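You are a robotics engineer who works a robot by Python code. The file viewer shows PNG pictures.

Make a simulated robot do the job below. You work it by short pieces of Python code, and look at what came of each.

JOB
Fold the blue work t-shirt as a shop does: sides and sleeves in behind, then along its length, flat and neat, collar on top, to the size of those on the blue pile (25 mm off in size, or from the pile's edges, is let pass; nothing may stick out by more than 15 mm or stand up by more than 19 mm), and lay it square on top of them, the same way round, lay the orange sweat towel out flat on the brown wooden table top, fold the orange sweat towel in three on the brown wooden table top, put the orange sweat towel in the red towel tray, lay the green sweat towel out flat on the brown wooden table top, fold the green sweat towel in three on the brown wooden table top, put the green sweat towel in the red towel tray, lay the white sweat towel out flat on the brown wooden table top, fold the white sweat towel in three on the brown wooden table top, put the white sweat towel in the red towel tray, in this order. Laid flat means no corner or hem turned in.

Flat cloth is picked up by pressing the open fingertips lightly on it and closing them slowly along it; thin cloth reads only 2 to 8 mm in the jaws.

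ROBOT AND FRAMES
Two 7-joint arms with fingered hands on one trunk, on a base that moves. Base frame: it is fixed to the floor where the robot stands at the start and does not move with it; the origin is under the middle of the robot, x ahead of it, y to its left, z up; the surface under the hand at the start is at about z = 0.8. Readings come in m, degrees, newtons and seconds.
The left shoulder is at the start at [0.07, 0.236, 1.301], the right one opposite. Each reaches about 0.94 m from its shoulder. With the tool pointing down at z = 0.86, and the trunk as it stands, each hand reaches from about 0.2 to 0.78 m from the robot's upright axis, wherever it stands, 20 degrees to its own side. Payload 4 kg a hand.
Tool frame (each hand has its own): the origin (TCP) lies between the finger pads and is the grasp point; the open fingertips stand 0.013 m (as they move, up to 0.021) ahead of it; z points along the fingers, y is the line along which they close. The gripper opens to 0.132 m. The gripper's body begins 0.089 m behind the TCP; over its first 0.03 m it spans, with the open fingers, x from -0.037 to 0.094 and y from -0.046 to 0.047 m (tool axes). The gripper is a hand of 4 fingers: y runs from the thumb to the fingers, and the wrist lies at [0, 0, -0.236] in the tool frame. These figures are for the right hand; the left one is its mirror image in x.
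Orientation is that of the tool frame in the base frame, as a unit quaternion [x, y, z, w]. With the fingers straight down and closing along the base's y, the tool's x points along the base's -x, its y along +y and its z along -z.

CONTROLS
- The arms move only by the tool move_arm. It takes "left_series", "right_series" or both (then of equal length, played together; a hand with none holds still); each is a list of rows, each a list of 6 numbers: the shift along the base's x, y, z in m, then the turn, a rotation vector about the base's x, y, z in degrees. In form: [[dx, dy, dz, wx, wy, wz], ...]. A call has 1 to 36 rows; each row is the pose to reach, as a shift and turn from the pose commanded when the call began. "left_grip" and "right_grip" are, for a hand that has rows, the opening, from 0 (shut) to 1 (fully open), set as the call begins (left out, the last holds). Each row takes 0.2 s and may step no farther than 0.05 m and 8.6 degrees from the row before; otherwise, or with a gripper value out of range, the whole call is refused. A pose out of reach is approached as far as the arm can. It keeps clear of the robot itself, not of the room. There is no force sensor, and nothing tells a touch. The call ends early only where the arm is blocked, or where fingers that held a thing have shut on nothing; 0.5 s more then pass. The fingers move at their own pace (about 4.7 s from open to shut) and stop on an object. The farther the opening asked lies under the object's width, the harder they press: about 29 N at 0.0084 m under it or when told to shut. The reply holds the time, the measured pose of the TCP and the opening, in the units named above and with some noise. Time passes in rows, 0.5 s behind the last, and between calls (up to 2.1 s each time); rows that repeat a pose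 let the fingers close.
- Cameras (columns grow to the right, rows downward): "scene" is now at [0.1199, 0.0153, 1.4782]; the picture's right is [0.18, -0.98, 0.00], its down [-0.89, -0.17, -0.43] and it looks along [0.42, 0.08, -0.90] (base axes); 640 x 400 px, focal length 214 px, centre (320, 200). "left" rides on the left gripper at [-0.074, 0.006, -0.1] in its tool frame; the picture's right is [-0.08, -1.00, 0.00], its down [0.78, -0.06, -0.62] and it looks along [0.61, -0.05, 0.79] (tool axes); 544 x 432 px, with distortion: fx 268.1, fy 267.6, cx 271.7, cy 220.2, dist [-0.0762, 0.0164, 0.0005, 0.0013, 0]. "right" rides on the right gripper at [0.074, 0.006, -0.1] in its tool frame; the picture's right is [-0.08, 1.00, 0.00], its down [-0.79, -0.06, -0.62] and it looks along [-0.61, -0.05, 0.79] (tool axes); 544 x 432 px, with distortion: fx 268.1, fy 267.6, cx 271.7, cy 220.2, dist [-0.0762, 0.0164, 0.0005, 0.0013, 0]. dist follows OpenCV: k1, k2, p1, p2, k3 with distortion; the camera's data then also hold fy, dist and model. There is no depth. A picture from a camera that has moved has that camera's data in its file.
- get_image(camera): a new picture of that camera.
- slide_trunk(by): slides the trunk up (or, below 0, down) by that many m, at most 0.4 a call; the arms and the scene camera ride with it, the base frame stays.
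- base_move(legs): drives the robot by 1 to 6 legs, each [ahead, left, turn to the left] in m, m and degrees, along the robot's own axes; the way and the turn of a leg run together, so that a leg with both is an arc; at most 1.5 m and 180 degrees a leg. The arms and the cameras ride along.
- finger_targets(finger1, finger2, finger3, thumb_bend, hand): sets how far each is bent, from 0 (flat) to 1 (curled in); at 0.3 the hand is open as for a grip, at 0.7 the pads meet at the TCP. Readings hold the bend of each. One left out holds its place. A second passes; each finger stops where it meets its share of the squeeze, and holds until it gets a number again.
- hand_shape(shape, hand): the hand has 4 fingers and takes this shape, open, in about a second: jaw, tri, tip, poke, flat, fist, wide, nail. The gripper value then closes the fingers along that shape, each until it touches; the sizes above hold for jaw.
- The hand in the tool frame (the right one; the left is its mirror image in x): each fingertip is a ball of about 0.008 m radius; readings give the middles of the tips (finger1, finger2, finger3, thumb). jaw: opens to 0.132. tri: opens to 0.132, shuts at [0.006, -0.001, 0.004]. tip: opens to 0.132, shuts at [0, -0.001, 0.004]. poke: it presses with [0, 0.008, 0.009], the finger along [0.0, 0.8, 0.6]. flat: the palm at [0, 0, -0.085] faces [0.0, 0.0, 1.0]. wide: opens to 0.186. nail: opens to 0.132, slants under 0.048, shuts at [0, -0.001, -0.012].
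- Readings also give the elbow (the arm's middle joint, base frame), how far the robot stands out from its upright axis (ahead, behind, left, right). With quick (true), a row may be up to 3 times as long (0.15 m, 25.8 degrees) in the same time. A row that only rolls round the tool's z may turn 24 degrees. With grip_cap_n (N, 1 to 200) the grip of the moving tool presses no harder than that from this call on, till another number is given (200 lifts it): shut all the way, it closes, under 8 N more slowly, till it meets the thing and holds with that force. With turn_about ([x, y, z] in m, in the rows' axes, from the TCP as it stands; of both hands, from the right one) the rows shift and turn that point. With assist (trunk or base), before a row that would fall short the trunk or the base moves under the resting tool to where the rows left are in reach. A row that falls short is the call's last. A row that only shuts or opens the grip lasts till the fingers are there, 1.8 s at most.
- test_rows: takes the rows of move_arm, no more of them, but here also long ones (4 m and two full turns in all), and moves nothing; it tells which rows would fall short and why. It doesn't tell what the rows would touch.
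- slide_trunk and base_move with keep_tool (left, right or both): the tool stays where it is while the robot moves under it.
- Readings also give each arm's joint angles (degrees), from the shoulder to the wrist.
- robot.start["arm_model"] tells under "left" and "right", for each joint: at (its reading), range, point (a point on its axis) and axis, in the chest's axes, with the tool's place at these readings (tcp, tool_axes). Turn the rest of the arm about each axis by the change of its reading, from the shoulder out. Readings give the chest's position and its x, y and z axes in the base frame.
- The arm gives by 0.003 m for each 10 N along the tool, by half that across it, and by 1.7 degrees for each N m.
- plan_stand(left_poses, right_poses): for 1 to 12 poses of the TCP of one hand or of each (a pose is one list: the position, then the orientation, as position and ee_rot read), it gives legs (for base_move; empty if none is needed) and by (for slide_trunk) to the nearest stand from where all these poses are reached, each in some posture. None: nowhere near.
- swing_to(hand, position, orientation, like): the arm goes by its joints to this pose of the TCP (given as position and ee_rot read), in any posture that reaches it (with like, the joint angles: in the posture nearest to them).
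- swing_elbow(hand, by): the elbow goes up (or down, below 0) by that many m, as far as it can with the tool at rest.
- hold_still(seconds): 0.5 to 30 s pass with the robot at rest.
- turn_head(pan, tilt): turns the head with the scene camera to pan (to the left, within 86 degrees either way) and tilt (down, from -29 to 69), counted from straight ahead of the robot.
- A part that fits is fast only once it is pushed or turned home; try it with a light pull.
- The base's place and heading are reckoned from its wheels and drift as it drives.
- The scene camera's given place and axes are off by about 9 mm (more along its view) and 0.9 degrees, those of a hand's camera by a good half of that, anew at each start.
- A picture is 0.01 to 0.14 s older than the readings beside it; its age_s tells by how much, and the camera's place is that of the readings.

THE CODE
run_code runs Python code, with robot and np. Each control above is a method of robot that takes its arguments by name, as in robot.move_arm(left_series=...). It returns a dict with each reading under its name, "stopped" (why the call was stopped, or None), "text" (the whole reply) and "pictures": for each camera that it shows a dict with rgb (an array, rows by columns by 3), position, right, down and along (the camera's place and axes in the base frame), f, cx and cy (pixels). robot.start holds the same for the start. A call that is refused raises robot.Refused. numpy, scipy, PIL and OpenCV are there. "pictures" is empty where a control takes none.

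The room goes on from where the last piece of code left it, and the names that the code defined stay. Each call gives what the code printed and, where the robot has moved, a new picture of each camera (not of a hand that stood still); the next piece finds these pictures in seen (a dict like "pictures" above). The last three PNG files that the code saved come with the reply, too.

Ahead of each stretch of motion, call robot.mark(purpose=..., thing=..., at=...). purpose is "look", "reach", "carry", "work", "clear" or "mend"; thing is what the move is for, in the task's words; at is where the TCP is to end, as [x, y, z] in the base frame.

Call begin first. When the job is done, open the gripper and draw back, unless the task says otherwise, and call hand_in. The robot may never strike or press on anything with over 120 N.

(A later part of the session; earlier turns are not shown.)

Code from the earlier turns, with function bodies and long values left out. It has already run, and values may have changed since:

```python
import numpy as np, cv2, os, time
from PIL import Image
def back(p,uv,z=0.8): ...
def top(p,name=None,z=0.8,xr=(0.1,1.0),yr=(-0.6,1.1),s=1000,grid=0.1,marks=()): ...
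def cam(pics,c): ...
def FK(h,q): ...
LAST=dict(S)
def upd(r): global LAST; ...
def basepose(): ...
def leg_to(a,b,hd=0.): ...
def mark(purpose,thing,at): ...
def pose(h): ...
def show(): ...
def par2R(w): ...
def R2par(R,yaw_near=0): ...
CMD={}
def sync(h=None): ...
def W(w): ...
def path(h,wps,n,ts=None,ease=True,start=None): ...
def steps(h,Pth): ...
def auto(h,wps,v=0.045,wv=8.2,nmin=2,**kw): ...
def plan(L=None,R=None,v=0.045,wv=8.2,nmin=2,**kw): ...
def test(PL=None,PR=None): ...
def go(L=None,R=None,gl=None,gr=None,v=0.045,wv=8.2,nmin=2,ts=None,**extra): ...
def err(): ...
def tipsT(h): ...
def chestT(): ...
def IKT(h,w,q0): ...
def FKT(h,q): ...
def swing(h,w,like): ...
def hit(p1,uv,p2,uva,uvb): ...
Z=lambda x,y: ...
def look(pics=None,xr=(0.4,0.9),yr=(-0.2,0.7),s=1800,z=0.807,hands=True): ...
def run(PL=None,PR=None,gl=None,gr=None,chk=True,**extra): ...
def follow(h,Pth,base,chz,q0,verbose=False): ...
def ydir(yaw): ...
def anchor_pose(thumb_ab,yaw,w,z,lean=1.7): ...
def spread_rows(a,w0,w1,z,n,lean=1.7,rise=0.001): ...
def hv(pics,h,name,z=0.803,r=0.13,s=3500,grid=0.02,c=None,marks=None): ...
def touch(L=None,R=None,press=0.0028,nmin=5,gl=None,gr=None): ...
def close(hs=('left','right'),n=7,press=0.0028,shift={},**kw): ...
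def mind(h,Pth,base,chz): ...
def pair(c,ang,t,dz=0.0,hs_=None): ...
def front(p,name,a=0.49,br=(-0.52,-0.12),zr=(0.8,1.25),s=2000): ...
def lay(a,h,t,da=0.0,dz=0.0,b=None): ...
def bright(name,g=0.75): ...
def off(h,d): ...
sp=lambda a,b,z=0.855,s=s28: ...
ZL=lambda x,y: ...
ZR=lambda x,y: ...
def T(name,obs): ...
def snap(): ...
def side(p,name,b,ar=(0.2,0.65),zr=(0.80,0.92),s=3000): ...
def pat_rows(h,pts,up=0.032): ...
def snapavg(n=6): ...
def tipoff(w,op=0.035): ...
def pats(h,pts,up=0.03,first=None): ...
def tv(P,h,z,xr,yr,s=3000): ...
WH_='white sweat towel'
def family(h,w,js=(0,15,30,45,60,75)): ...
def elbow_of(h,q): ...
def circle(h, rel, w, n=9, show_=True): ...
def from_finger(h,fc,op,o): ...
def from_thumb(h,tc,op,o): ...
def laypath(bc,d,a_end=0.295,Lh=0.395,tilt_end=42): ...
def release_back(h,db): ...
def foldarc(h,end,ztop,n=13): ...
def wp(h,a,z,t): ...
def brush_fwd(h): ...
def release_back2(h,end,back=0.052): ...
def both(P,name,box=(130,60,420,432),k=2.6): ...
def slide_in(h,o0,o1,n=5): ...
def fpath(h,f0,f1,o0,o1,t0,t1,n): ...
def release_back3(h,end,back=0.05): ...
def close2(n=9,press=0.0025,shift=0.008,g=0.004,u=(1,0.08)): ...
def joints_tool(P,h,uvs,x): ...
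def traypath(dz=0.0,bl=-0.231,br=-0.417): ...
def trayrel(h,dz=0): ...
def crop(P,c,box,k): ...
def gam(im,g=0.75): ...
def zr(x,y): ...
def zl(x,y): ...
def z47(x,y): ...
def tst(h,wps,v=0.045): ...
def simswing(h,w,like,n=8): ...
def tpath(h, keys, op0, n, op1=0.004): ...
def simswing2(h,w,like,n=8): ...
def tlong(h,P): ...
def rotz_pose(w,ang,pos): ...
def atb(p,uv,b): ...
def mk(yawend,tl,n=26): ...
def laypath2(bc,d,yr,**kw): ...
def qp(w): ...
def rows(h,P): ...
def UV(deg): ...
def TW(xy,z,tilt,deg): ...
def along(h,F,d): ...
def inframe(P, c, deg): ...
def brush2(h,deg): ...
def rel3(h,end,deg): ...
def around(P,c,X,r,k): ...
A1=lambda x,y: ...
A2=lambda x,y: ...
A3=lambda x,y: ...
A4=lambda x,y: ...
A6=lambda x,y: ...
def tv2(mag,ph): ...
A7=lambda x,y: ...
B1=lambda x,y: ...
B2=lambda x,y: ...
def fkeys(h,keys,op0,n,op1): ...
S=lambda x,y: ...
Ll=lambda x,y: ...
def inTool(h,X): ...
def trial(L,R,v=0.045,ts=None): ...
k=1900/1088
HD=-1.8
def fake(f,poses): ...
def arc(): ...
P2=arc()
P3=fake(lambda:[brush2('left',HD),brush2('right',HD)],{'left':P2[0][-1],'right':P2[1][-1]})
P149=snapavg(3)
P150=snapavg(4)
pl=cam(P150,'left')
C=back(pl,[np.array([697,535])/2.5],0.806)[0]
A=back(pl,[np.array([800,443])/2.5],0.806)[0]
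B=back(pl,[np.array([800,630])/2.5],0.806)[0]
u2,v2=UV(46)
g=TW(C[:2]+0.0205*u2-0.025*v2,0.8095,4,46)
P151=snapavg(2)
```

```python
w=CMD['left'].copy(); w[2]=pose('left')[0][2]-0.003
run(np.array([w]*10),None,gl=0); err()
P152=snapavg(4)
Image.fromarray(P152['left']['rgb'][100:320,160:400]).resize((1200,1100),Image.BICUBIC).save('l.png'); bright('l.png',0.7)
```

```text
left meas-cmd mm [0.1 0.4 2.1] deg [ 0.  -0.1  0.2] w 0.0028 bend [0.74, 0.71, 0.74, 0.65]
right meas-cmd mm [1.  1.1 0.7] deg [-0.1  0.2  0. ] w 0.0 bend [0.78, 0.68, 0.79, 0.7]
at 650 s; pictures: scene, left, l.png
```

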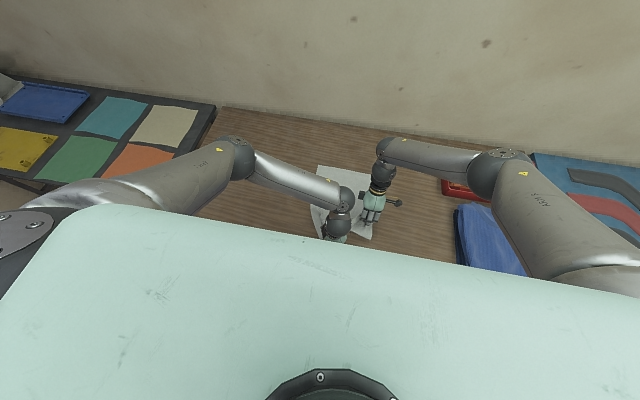

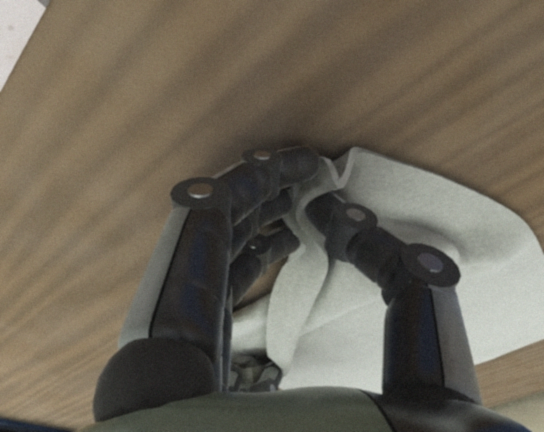

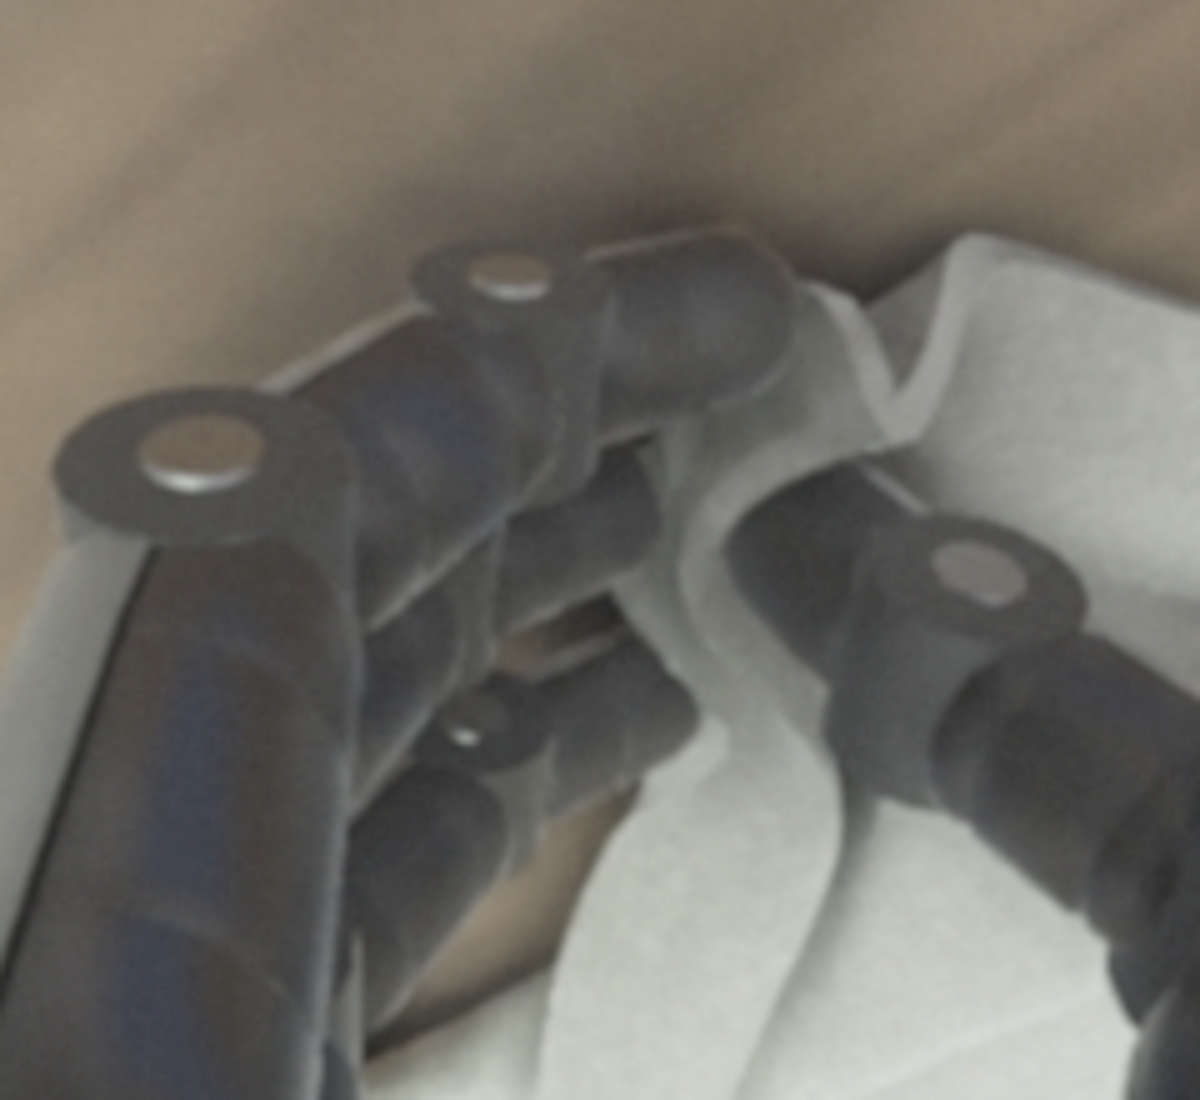

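```python
L=[[0.35,0.325,0.862,118,0,0],[0.36,0.378,0.895,95,2,0],[0.322,0.39,0.862,88.2,10,0],[0.298,0.392,0.834,88.2,14,0]]
R=[[0.405,0.162,0.88,88.2,-14,0],[0.345,0.166,0.905,88.2,0,0],[0.30,0.168,0.868,88.2,10,0],[0.276,0.170,0.837,88.2,14,0]]
PL,PR=plan(L,R,v=0.03,ts=[0.27,0.55,0.8,1]); print(len(PL),np.round(np.linalg.norm(PL[:,:3]-PR[:,:3],axis=1),3))
mark('mend',WH_,L[-1][:3])
run(PL,PR); err()
P153=snapavg(3)
top(cam(P153,'scene'),'s.png',z=0.805,xr=(0.25,0.80),yr=(0.05,0.52),s=1800,grid=0.05)
Image.fromarray(np.hstack([P153['left']['rgb'],P153['right']['rgb']])).resize((1900,754),Image.BICUBIC).save('l.png')
```

```text
14 [0.169 0.168 0.168 0.171 0.179 0.192 0.207 0.216 0.22  0.223 0.223 0.224 0.224 0.223]
left meas-cmd mm [-1.1 -3.9  2.5] deg [-0.6  0.4 -0.7] w 0.0018 bend [0.76, 0.7, 0.74, 0.66]
right meas-cmd mm [0.7 6.9 2.6] deg [ 0.6 -0.1  0.1] w 0.0 bend [0.79, 0.68, 0.77, 0.7]
at 653 s; pictures: scene, right, left, s.png, l.png
```

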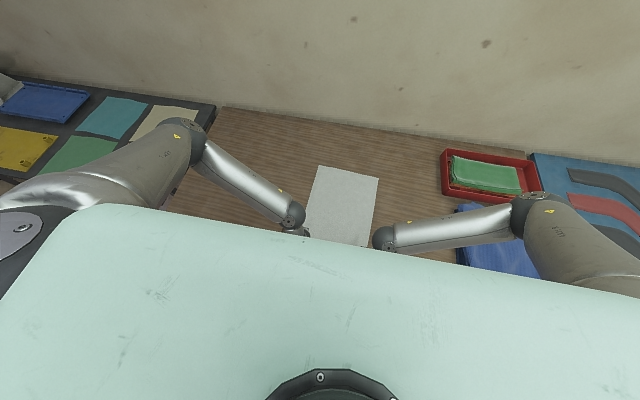

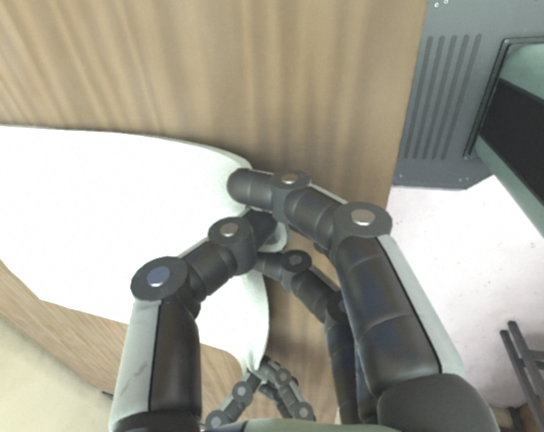

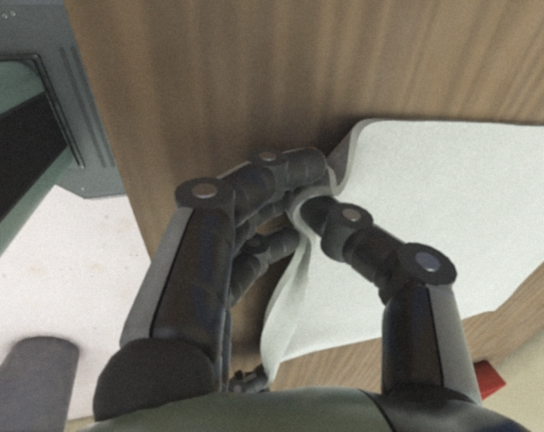

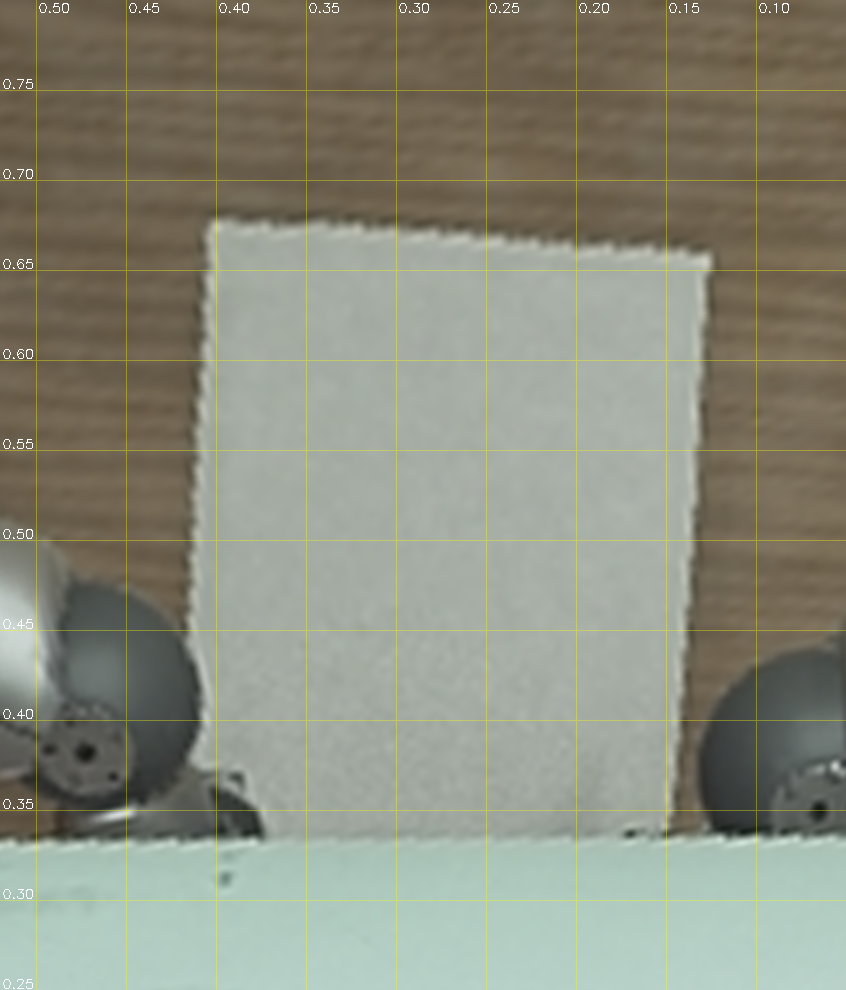

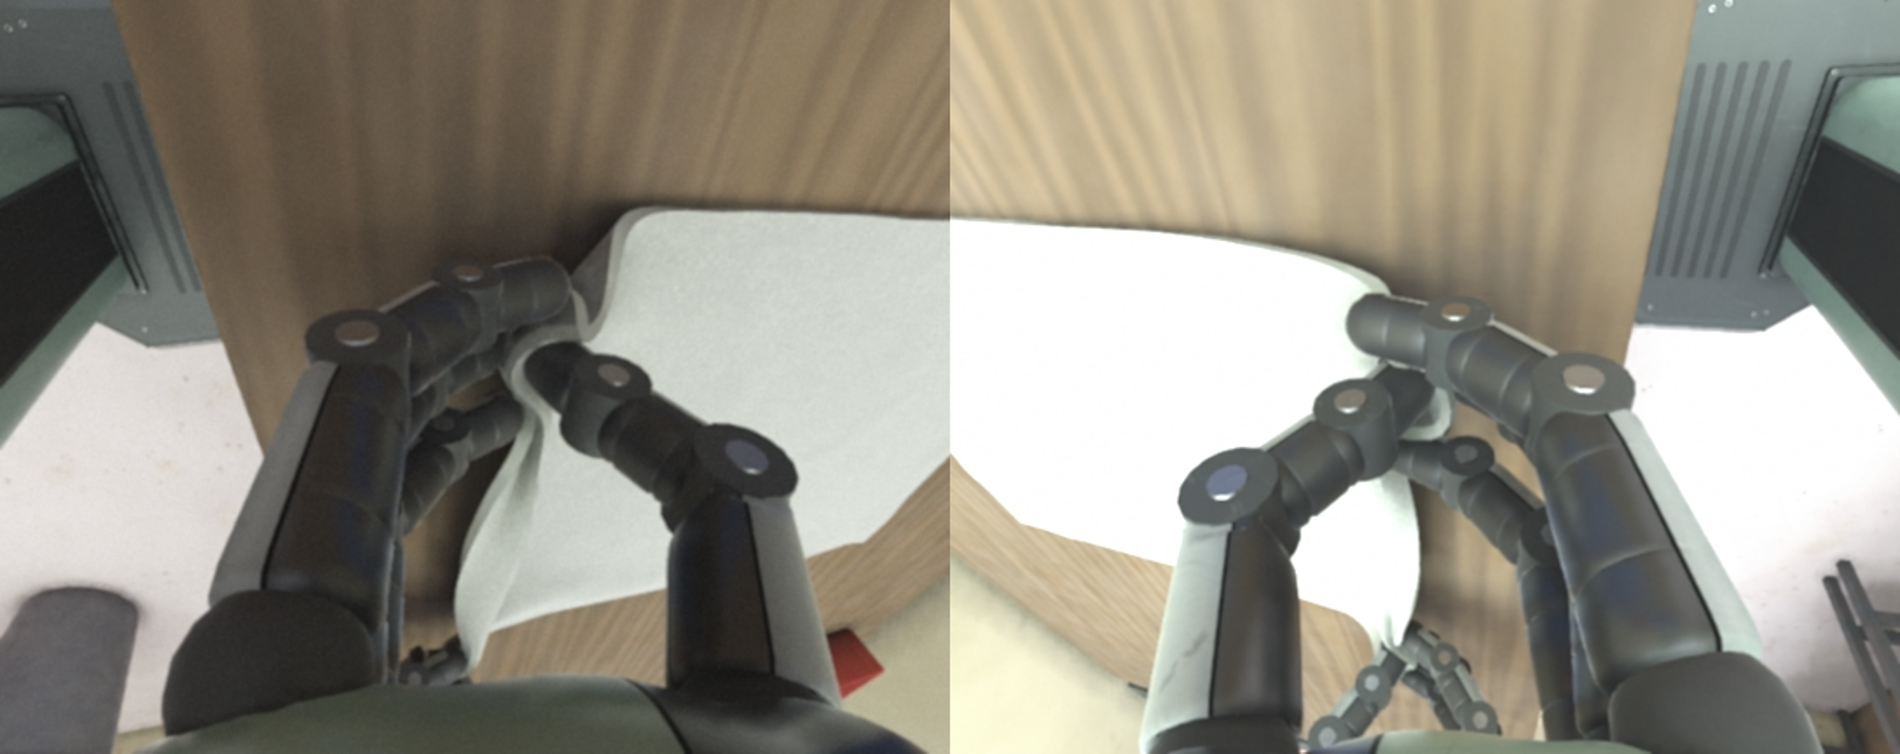

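```python
HD=-3.4; u,v=UV(HD)
eL=TW([0.446,0.382],0.829,-22,HD); eR=TW([0.429,0.168],0.832,-22,HD)
def arc2(h,e,db):
    c=CMD[h].copy(); d=e-c; pts=[c+d*0.18,c+d*0.5,c+d*0.86,e]
    pts[0][2]=0.882; pts[1][2]=0.912; pts[2][2]=e[2]+(0.912-e[2])*0.55
    pts[0][1]+=db; pts[1][1]+=db*0.7; pts[2][1]+=db*0.2
    return path(h,pts,12)
PL=arc2('left',eL,-0.004); PR=arc2('right',eR,0.004); print(np.round(np.linalg.norm(PL[:,:3]-PR[:,:3],axis=1),3),steps('left',PL),steps('right',PR))
mark('work',WH_,list(eL[:3]))
run(PL,PR); err()
P154=snapavg(3)
top(cam(P154,'scene'),'s.png',z=0.805,xr=(0.25,0.80),yr=(0.05,0.52),s=1800,grid=0.05)
Image.fromarray(np.hstack([P154['left']['rgb'],P154['right']['rgb']])).resize((1900,754),Image.BICUBIC).save('l.png')
```

```text
[0.22  0.216 0.214 0.213 0.213 0.213 0.214 0.214 0.214 0.214 0.215 0.215] (np.float64(0.02308891211775988), np.float64(4.617424965691417)) (np.float64(0.022913727434335434), np.float64(4.546656059401189))
left meas-cmd mm [ 1.  -1.1  1.3] deg [-0.6  0.1 -0.2] w 0.0018 bend [0.76, 0.69, 0.74, 0.66]
right meas-cmd mm [0.8 5.4 1.3] deg [ 0.4 -0.   0.5] w 0.0 bend [0.79, 0.68, 0.77, 0.7]
at 656 s; pictures: scene, right, left, s.png, l.png
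```

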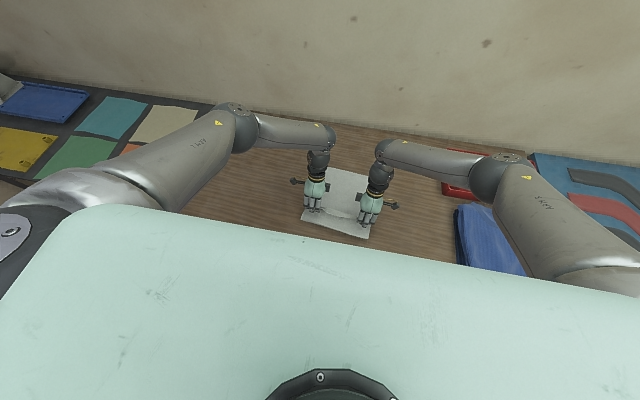

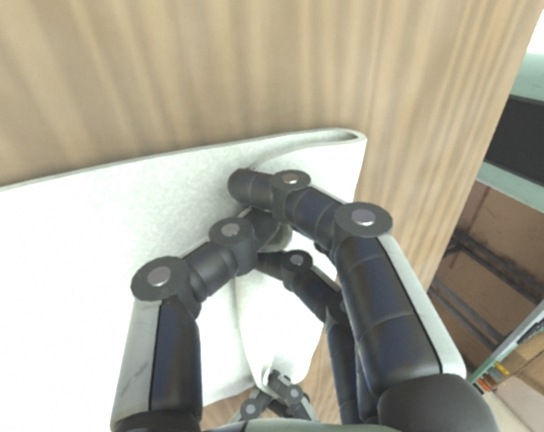

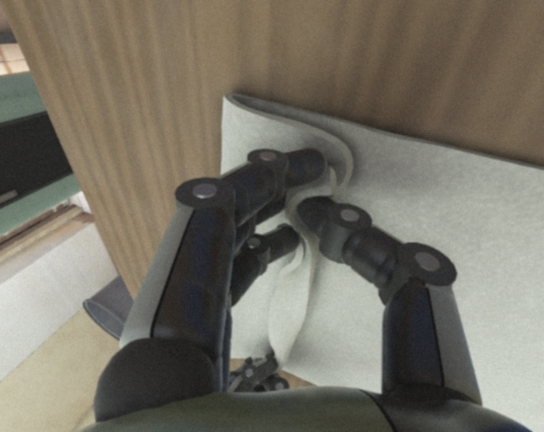

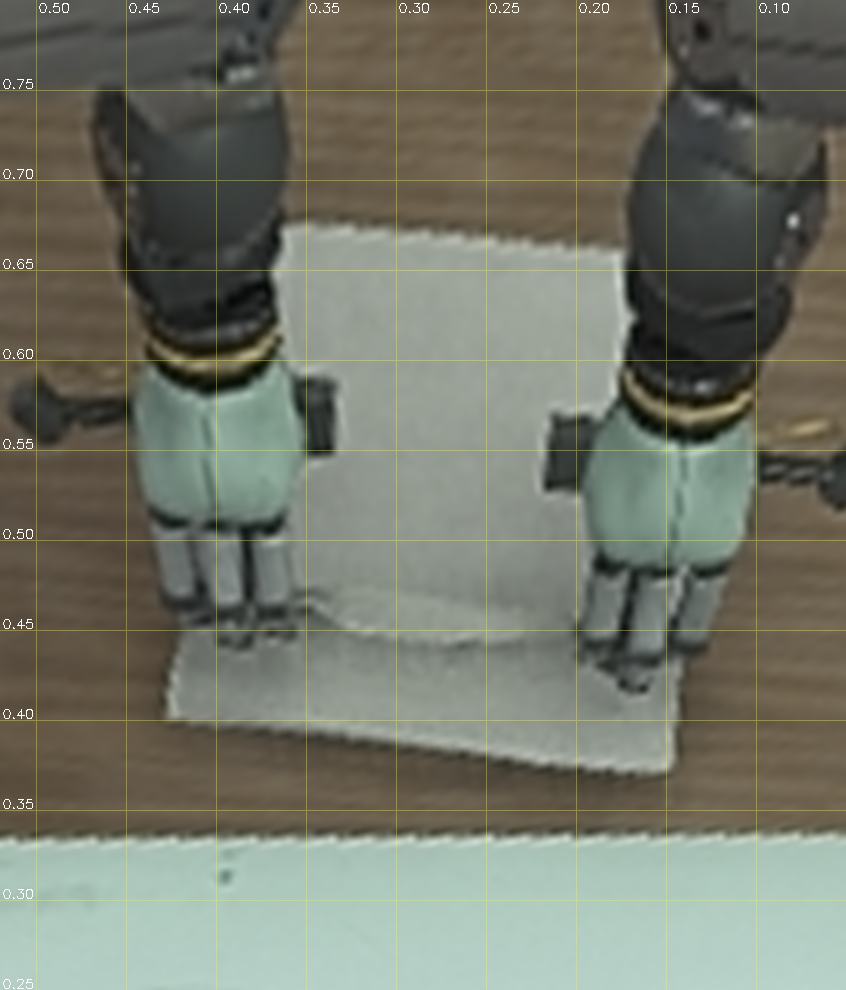

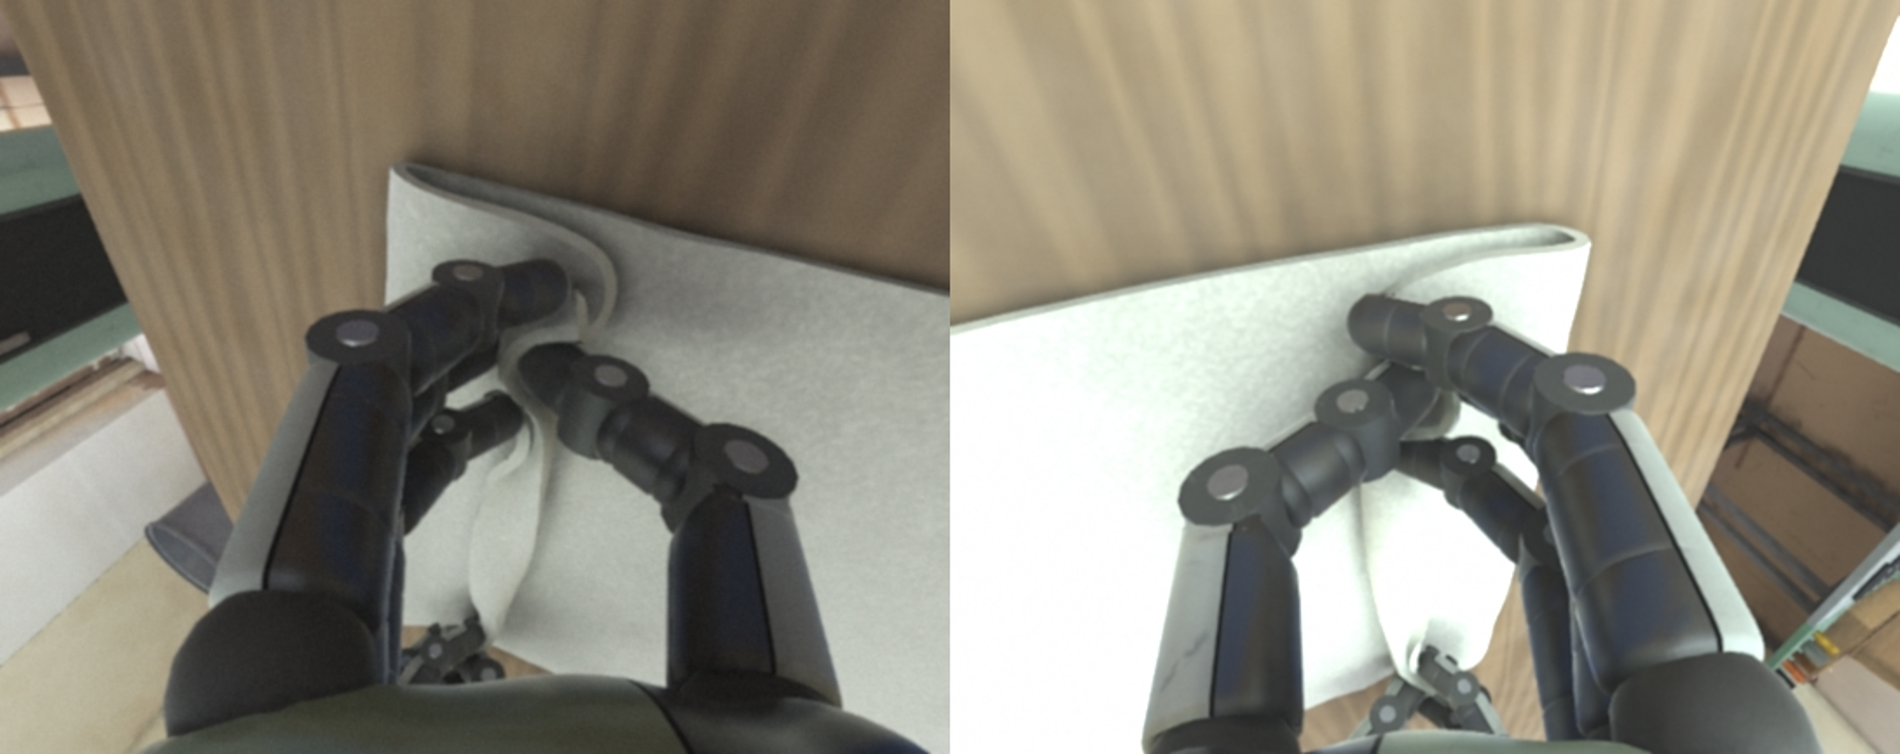

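```python
PL=brush2('left',HD); PR=brush2('right',HD)
PL[:,1]+=np.minimum(np.arange(1,11)/5,1)*0.004; PR[:,1]+=0.002
mark('work',WH_,list(PL[-1][:3]))
run(PL,PR,gl=0.042,gr=0.042); err()
P155=snapavg(3)
top(cam(P155,'scene'),'s.png',z=0.805,xr=(0.30,0.80),yr=(0.05,0.52),s=2000,grid=0.05)
Image.fromarray(np.hstack([P155['left']['rgb'],P155['right']['rgb']])).resize((1900,754),Image.BICUBIC).save('l.png')
```

```text
left meas-cmd mm [0.2 1.5 0.8] deg [-0.2  0.  -0.1] w 0.043 bend [0.57, 0.57, 0.57, 0.57]
right meas-cmd mm [ 0.6  0.5 -0.3] deg [ 0.   0.1 -0. ] w 0.0427 bend [0.57, 0.57, 0.57, 0.57]
at 659 s; pictures: scene, right, left, s.png, l.png
```

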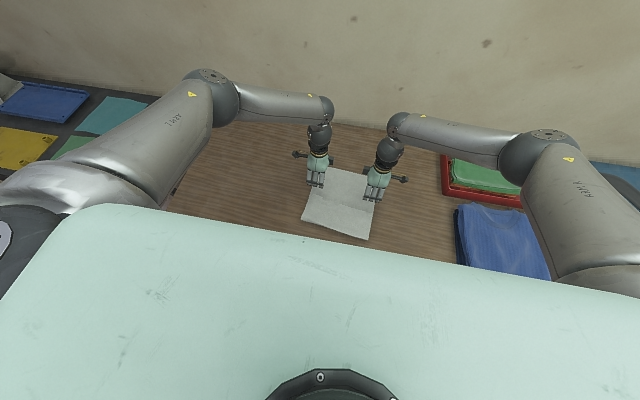

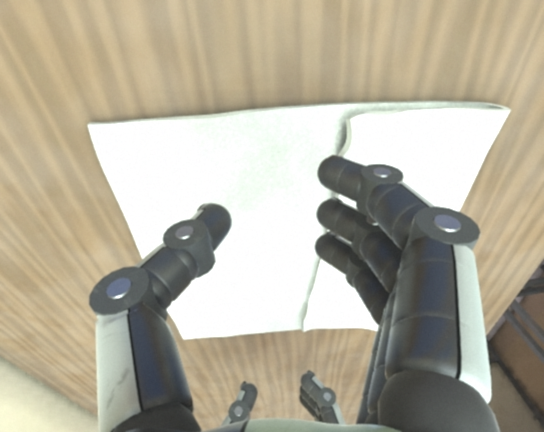

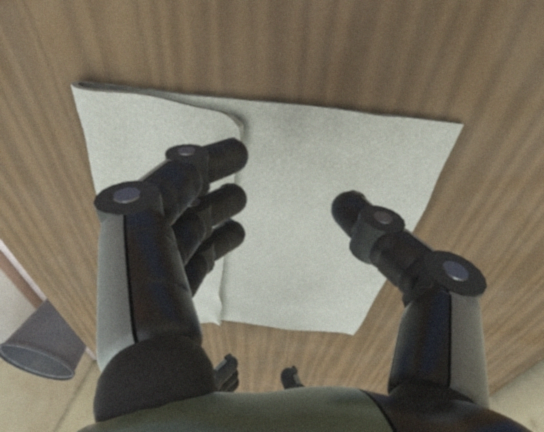

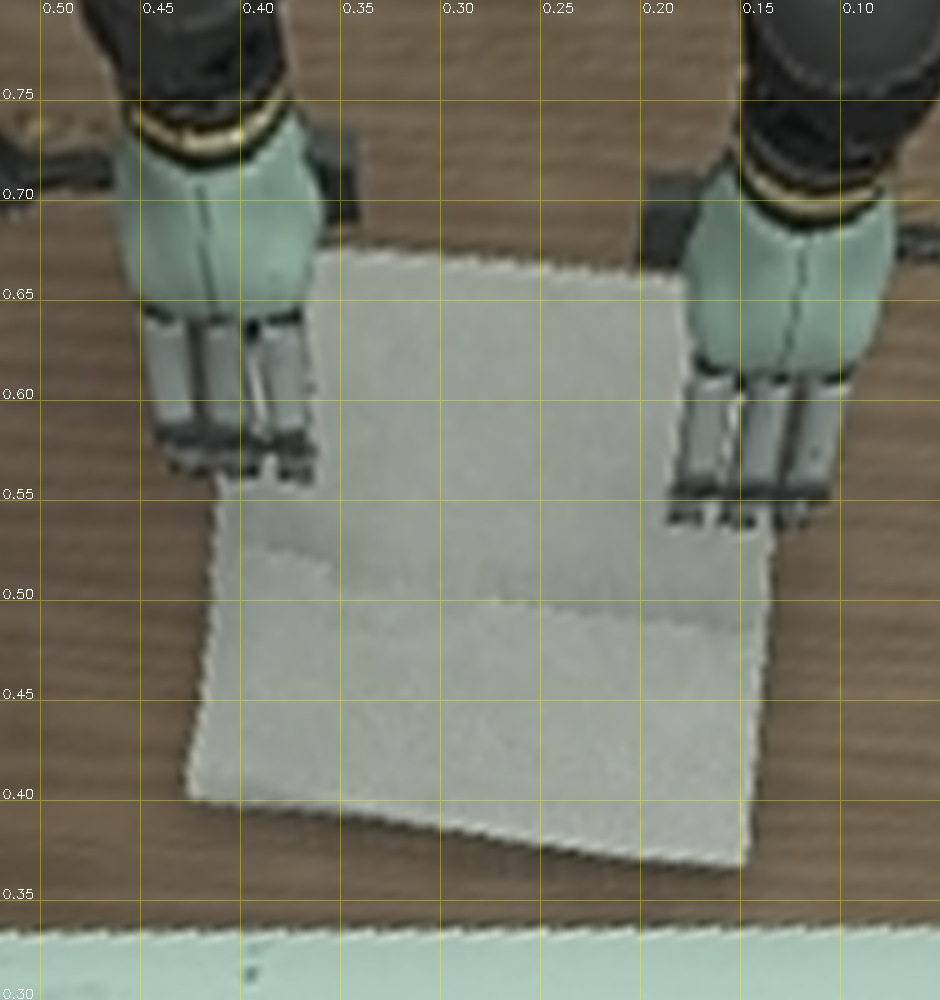

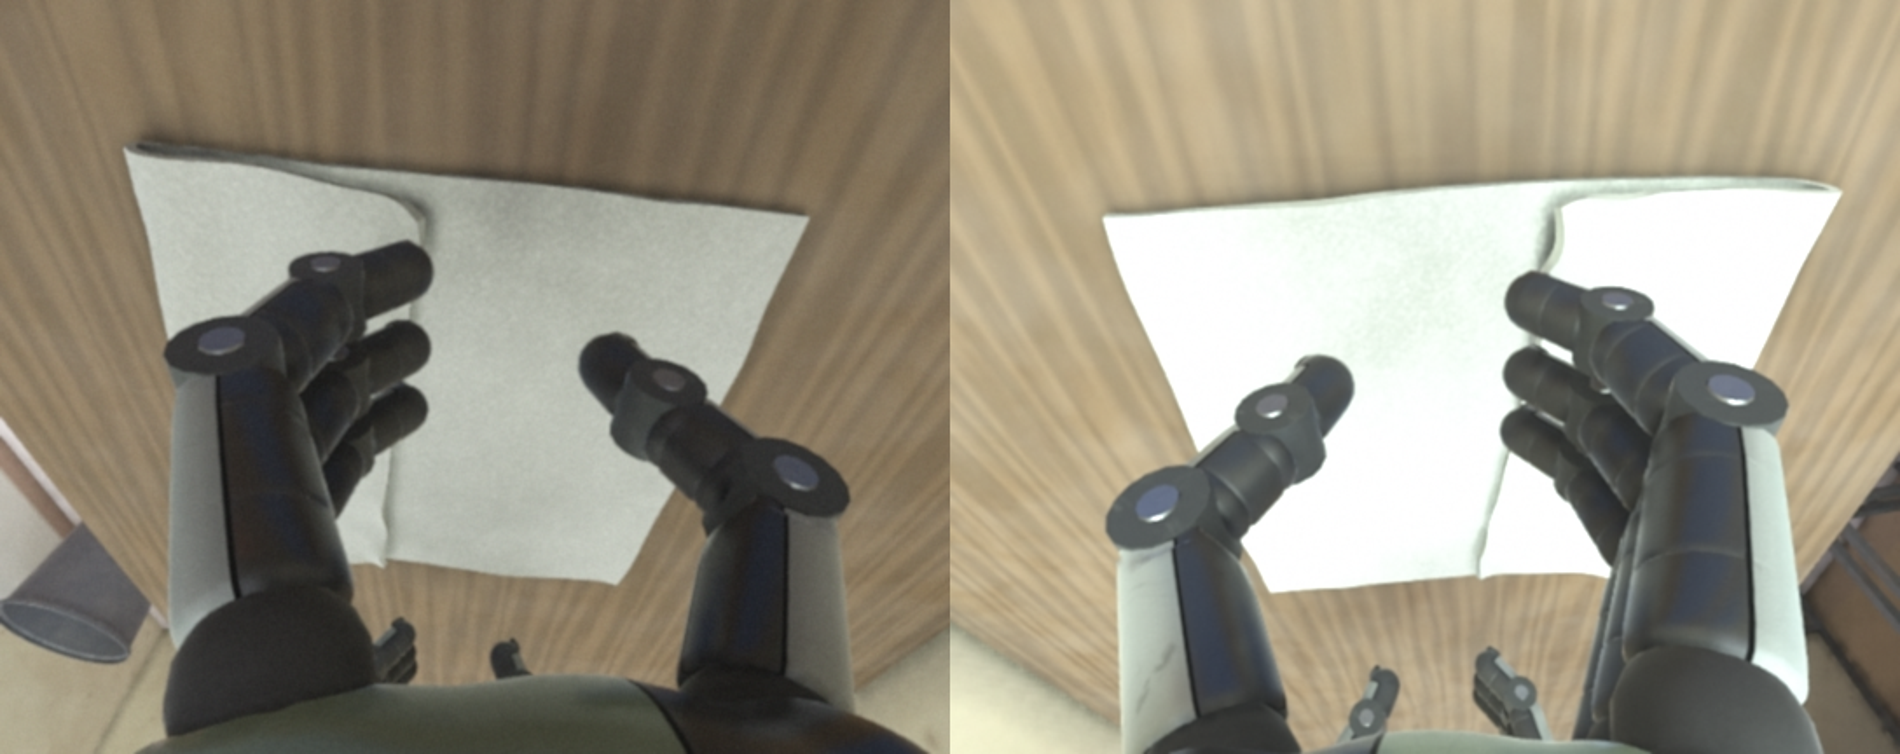

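```python
P156=snapavg(8)
a=np.array(Image.fromarray(P156['left']['rgb']).crop((150,70,290,190)).resize((980,840),Image.BICUBIC))
b=np.array(Image.fromarray(P156['right']['rgb']).crop((280,70,420,190)).resize((980,840),Image.BICUBIC))
Image.fromarray(np.hstack([a,b])).save('l.png')
pl=cam(P156,'left'); pr=cam(P156,'right')
FL=back(pl,[np.array([808,217])/k],0.806)[0]; FR=back(pr,[np.array([1103-950,217])/k],0.806)[0]
AL=back(pl,[np.array([124,150])/k],0.811)[0]; AR=back(pr,[np.array([1841-950,192])/k],0.811)[0]
HL=back(pl,[np.array([418,225])/k],0.811)[0]; HR=back(pr,[np.array([1560-950,208])/k],0.811)[0]
print('FL',FL,'FR',FR,'\nAL',AL,'AR',AR,'\nHL',HL,'HR',HR)
top(pl,'t.png',z=0.81,xr=(0.36,0.70),yr=(0.25,0.47),s=3000,grid=0.02); top(pr,'r.png',z=0.81,xr=(0.36,0.70),yr=(0.08,0.30),s=3000,grid=0.02)
Image.fromarray(np.hstack([np.array(Image.open('t.png')),np.array(Image.open('r.png'))])).save('r.png')
```

```text
FL [0.67194796 0.40059779 0.806     ] FR [0.65487276 0.12405472 0.806     ] 
AL [0.40209043 0.41867472 0.811     ] AR [0.36100667 0.15237729 0.811     ] 
HL [0.51862475 0.39069957 0.811     ] HR [0.47848227 0.14574047 0.811     ]
at 659 s; pictures: l.png, t.png, r.png
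```

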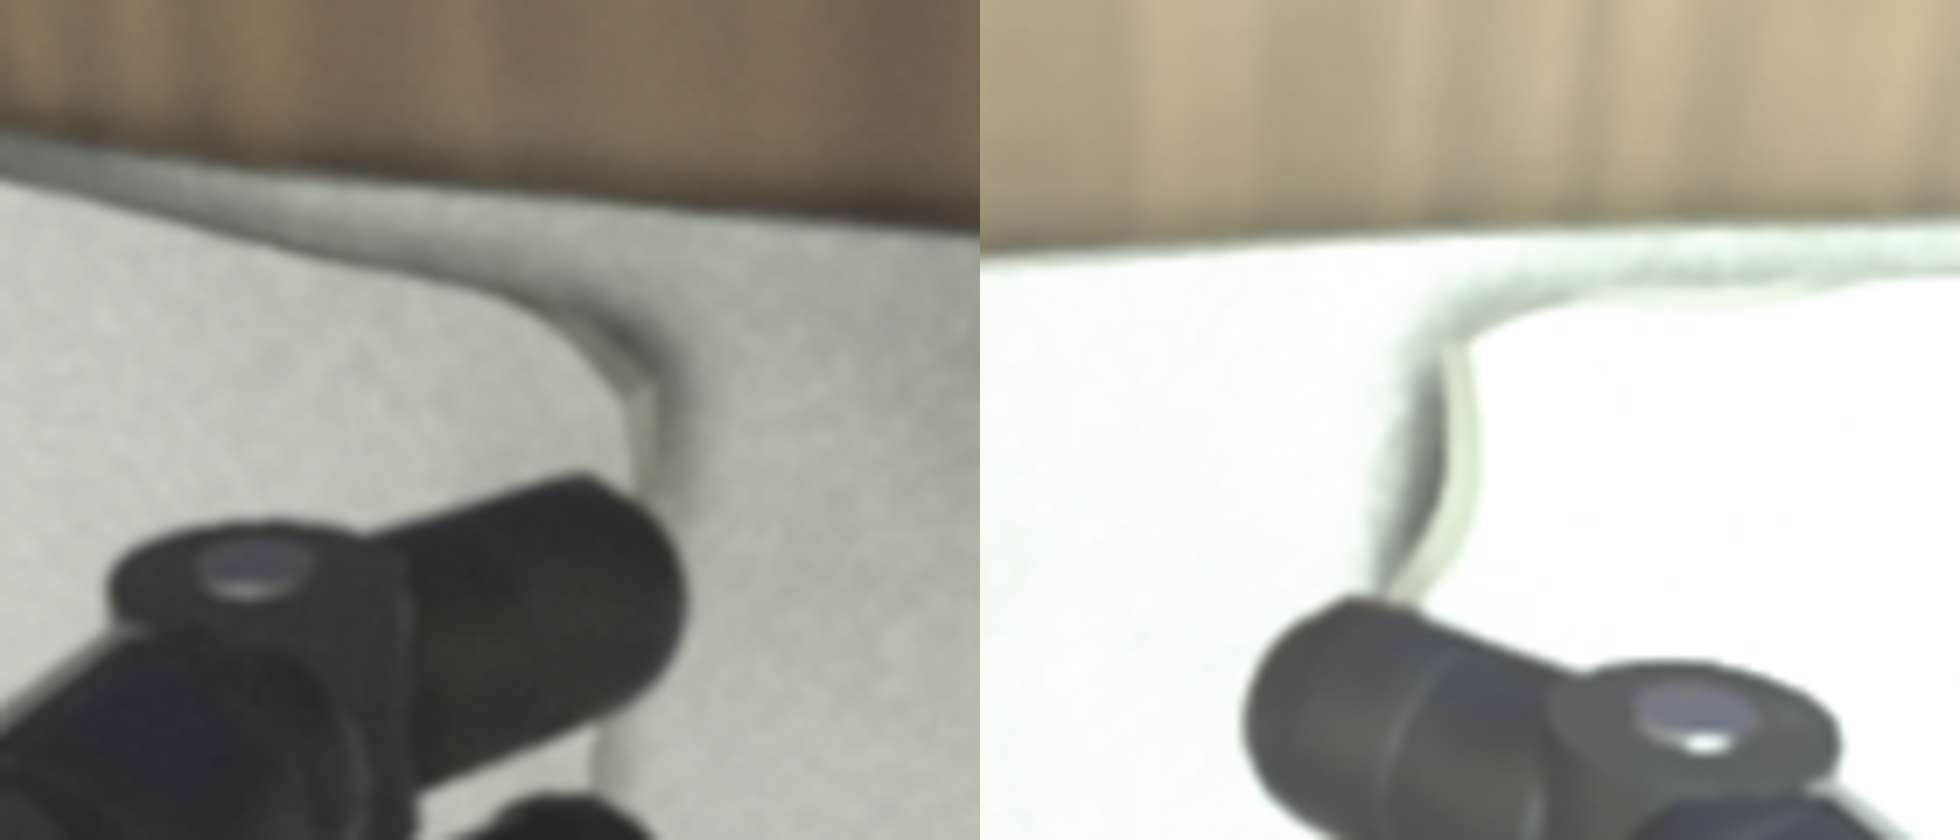

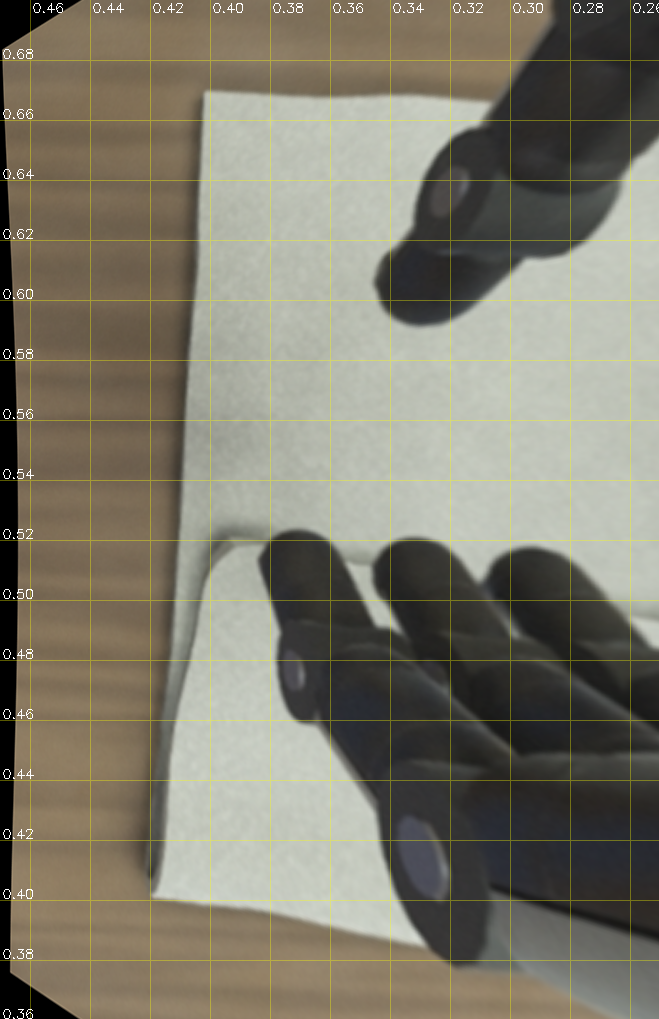

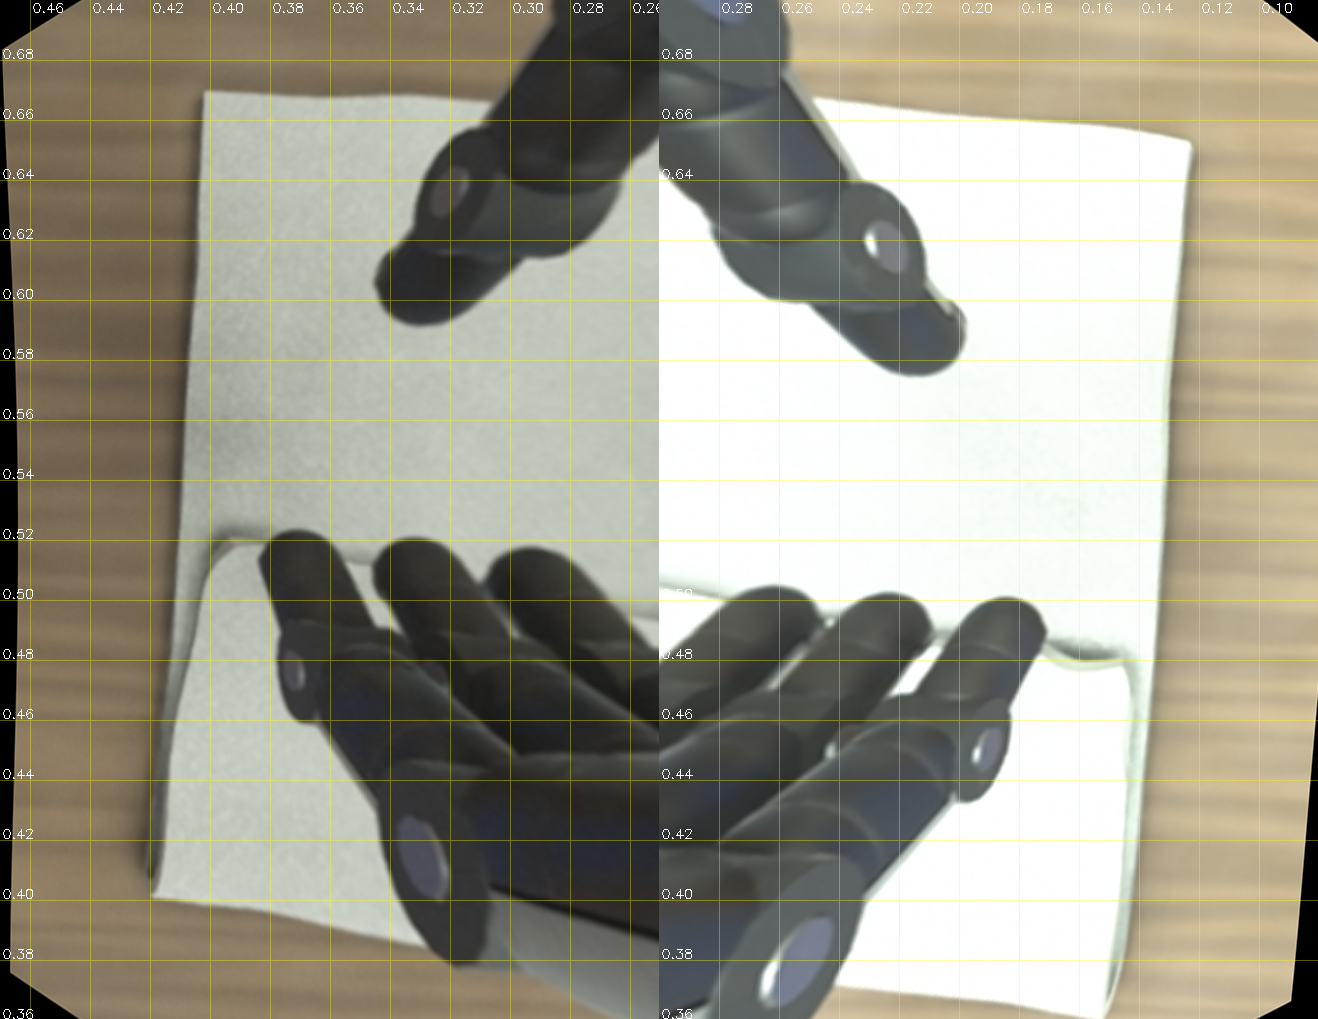

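```python
P157=snapavg(12)
pl=cam(P157,'left'); pr=cam(P157,'right'); ps=cam(P157,'scene')
def stretch(im,lo,hi):
    return np.clip((im.astype(float)-lo)/(hi-lo)*255,0,255).astype(np.uint8)
a=np.array(Image.fromarray(P157['left']['rgb']).crop((60,70,270,170)).resize((1890,900),Image.BICUBIC))
Image.fromarray(stretch(a,90,225)).save('l.png')
b=np.array(Image.fromarray(P157['right']['rgb']).crop((270,240,400,350)).resize((1170,990),Image.BICUBIC))
Image.fromarray(stretch(b,150,255)).save('r.png')
top(ps,'s.png',z=0.81,xr=(0.34,0.60),yr=(0.10,0.47),s=3500,grid=0.05)
Image.fromarray(stretch(np.array(Image.open('s.png')),115,185)).save('s.png')
print(pl['position'],pr['position'],ps['position'])
```

```text
[0.55383458 0.45534977 0.99420385] [0.53462596 0.08402873 0.99077838] [0.11916374 0.29710381 1.6317583 ]
at 659 s; pictures: l.png, r.png, s.png
```

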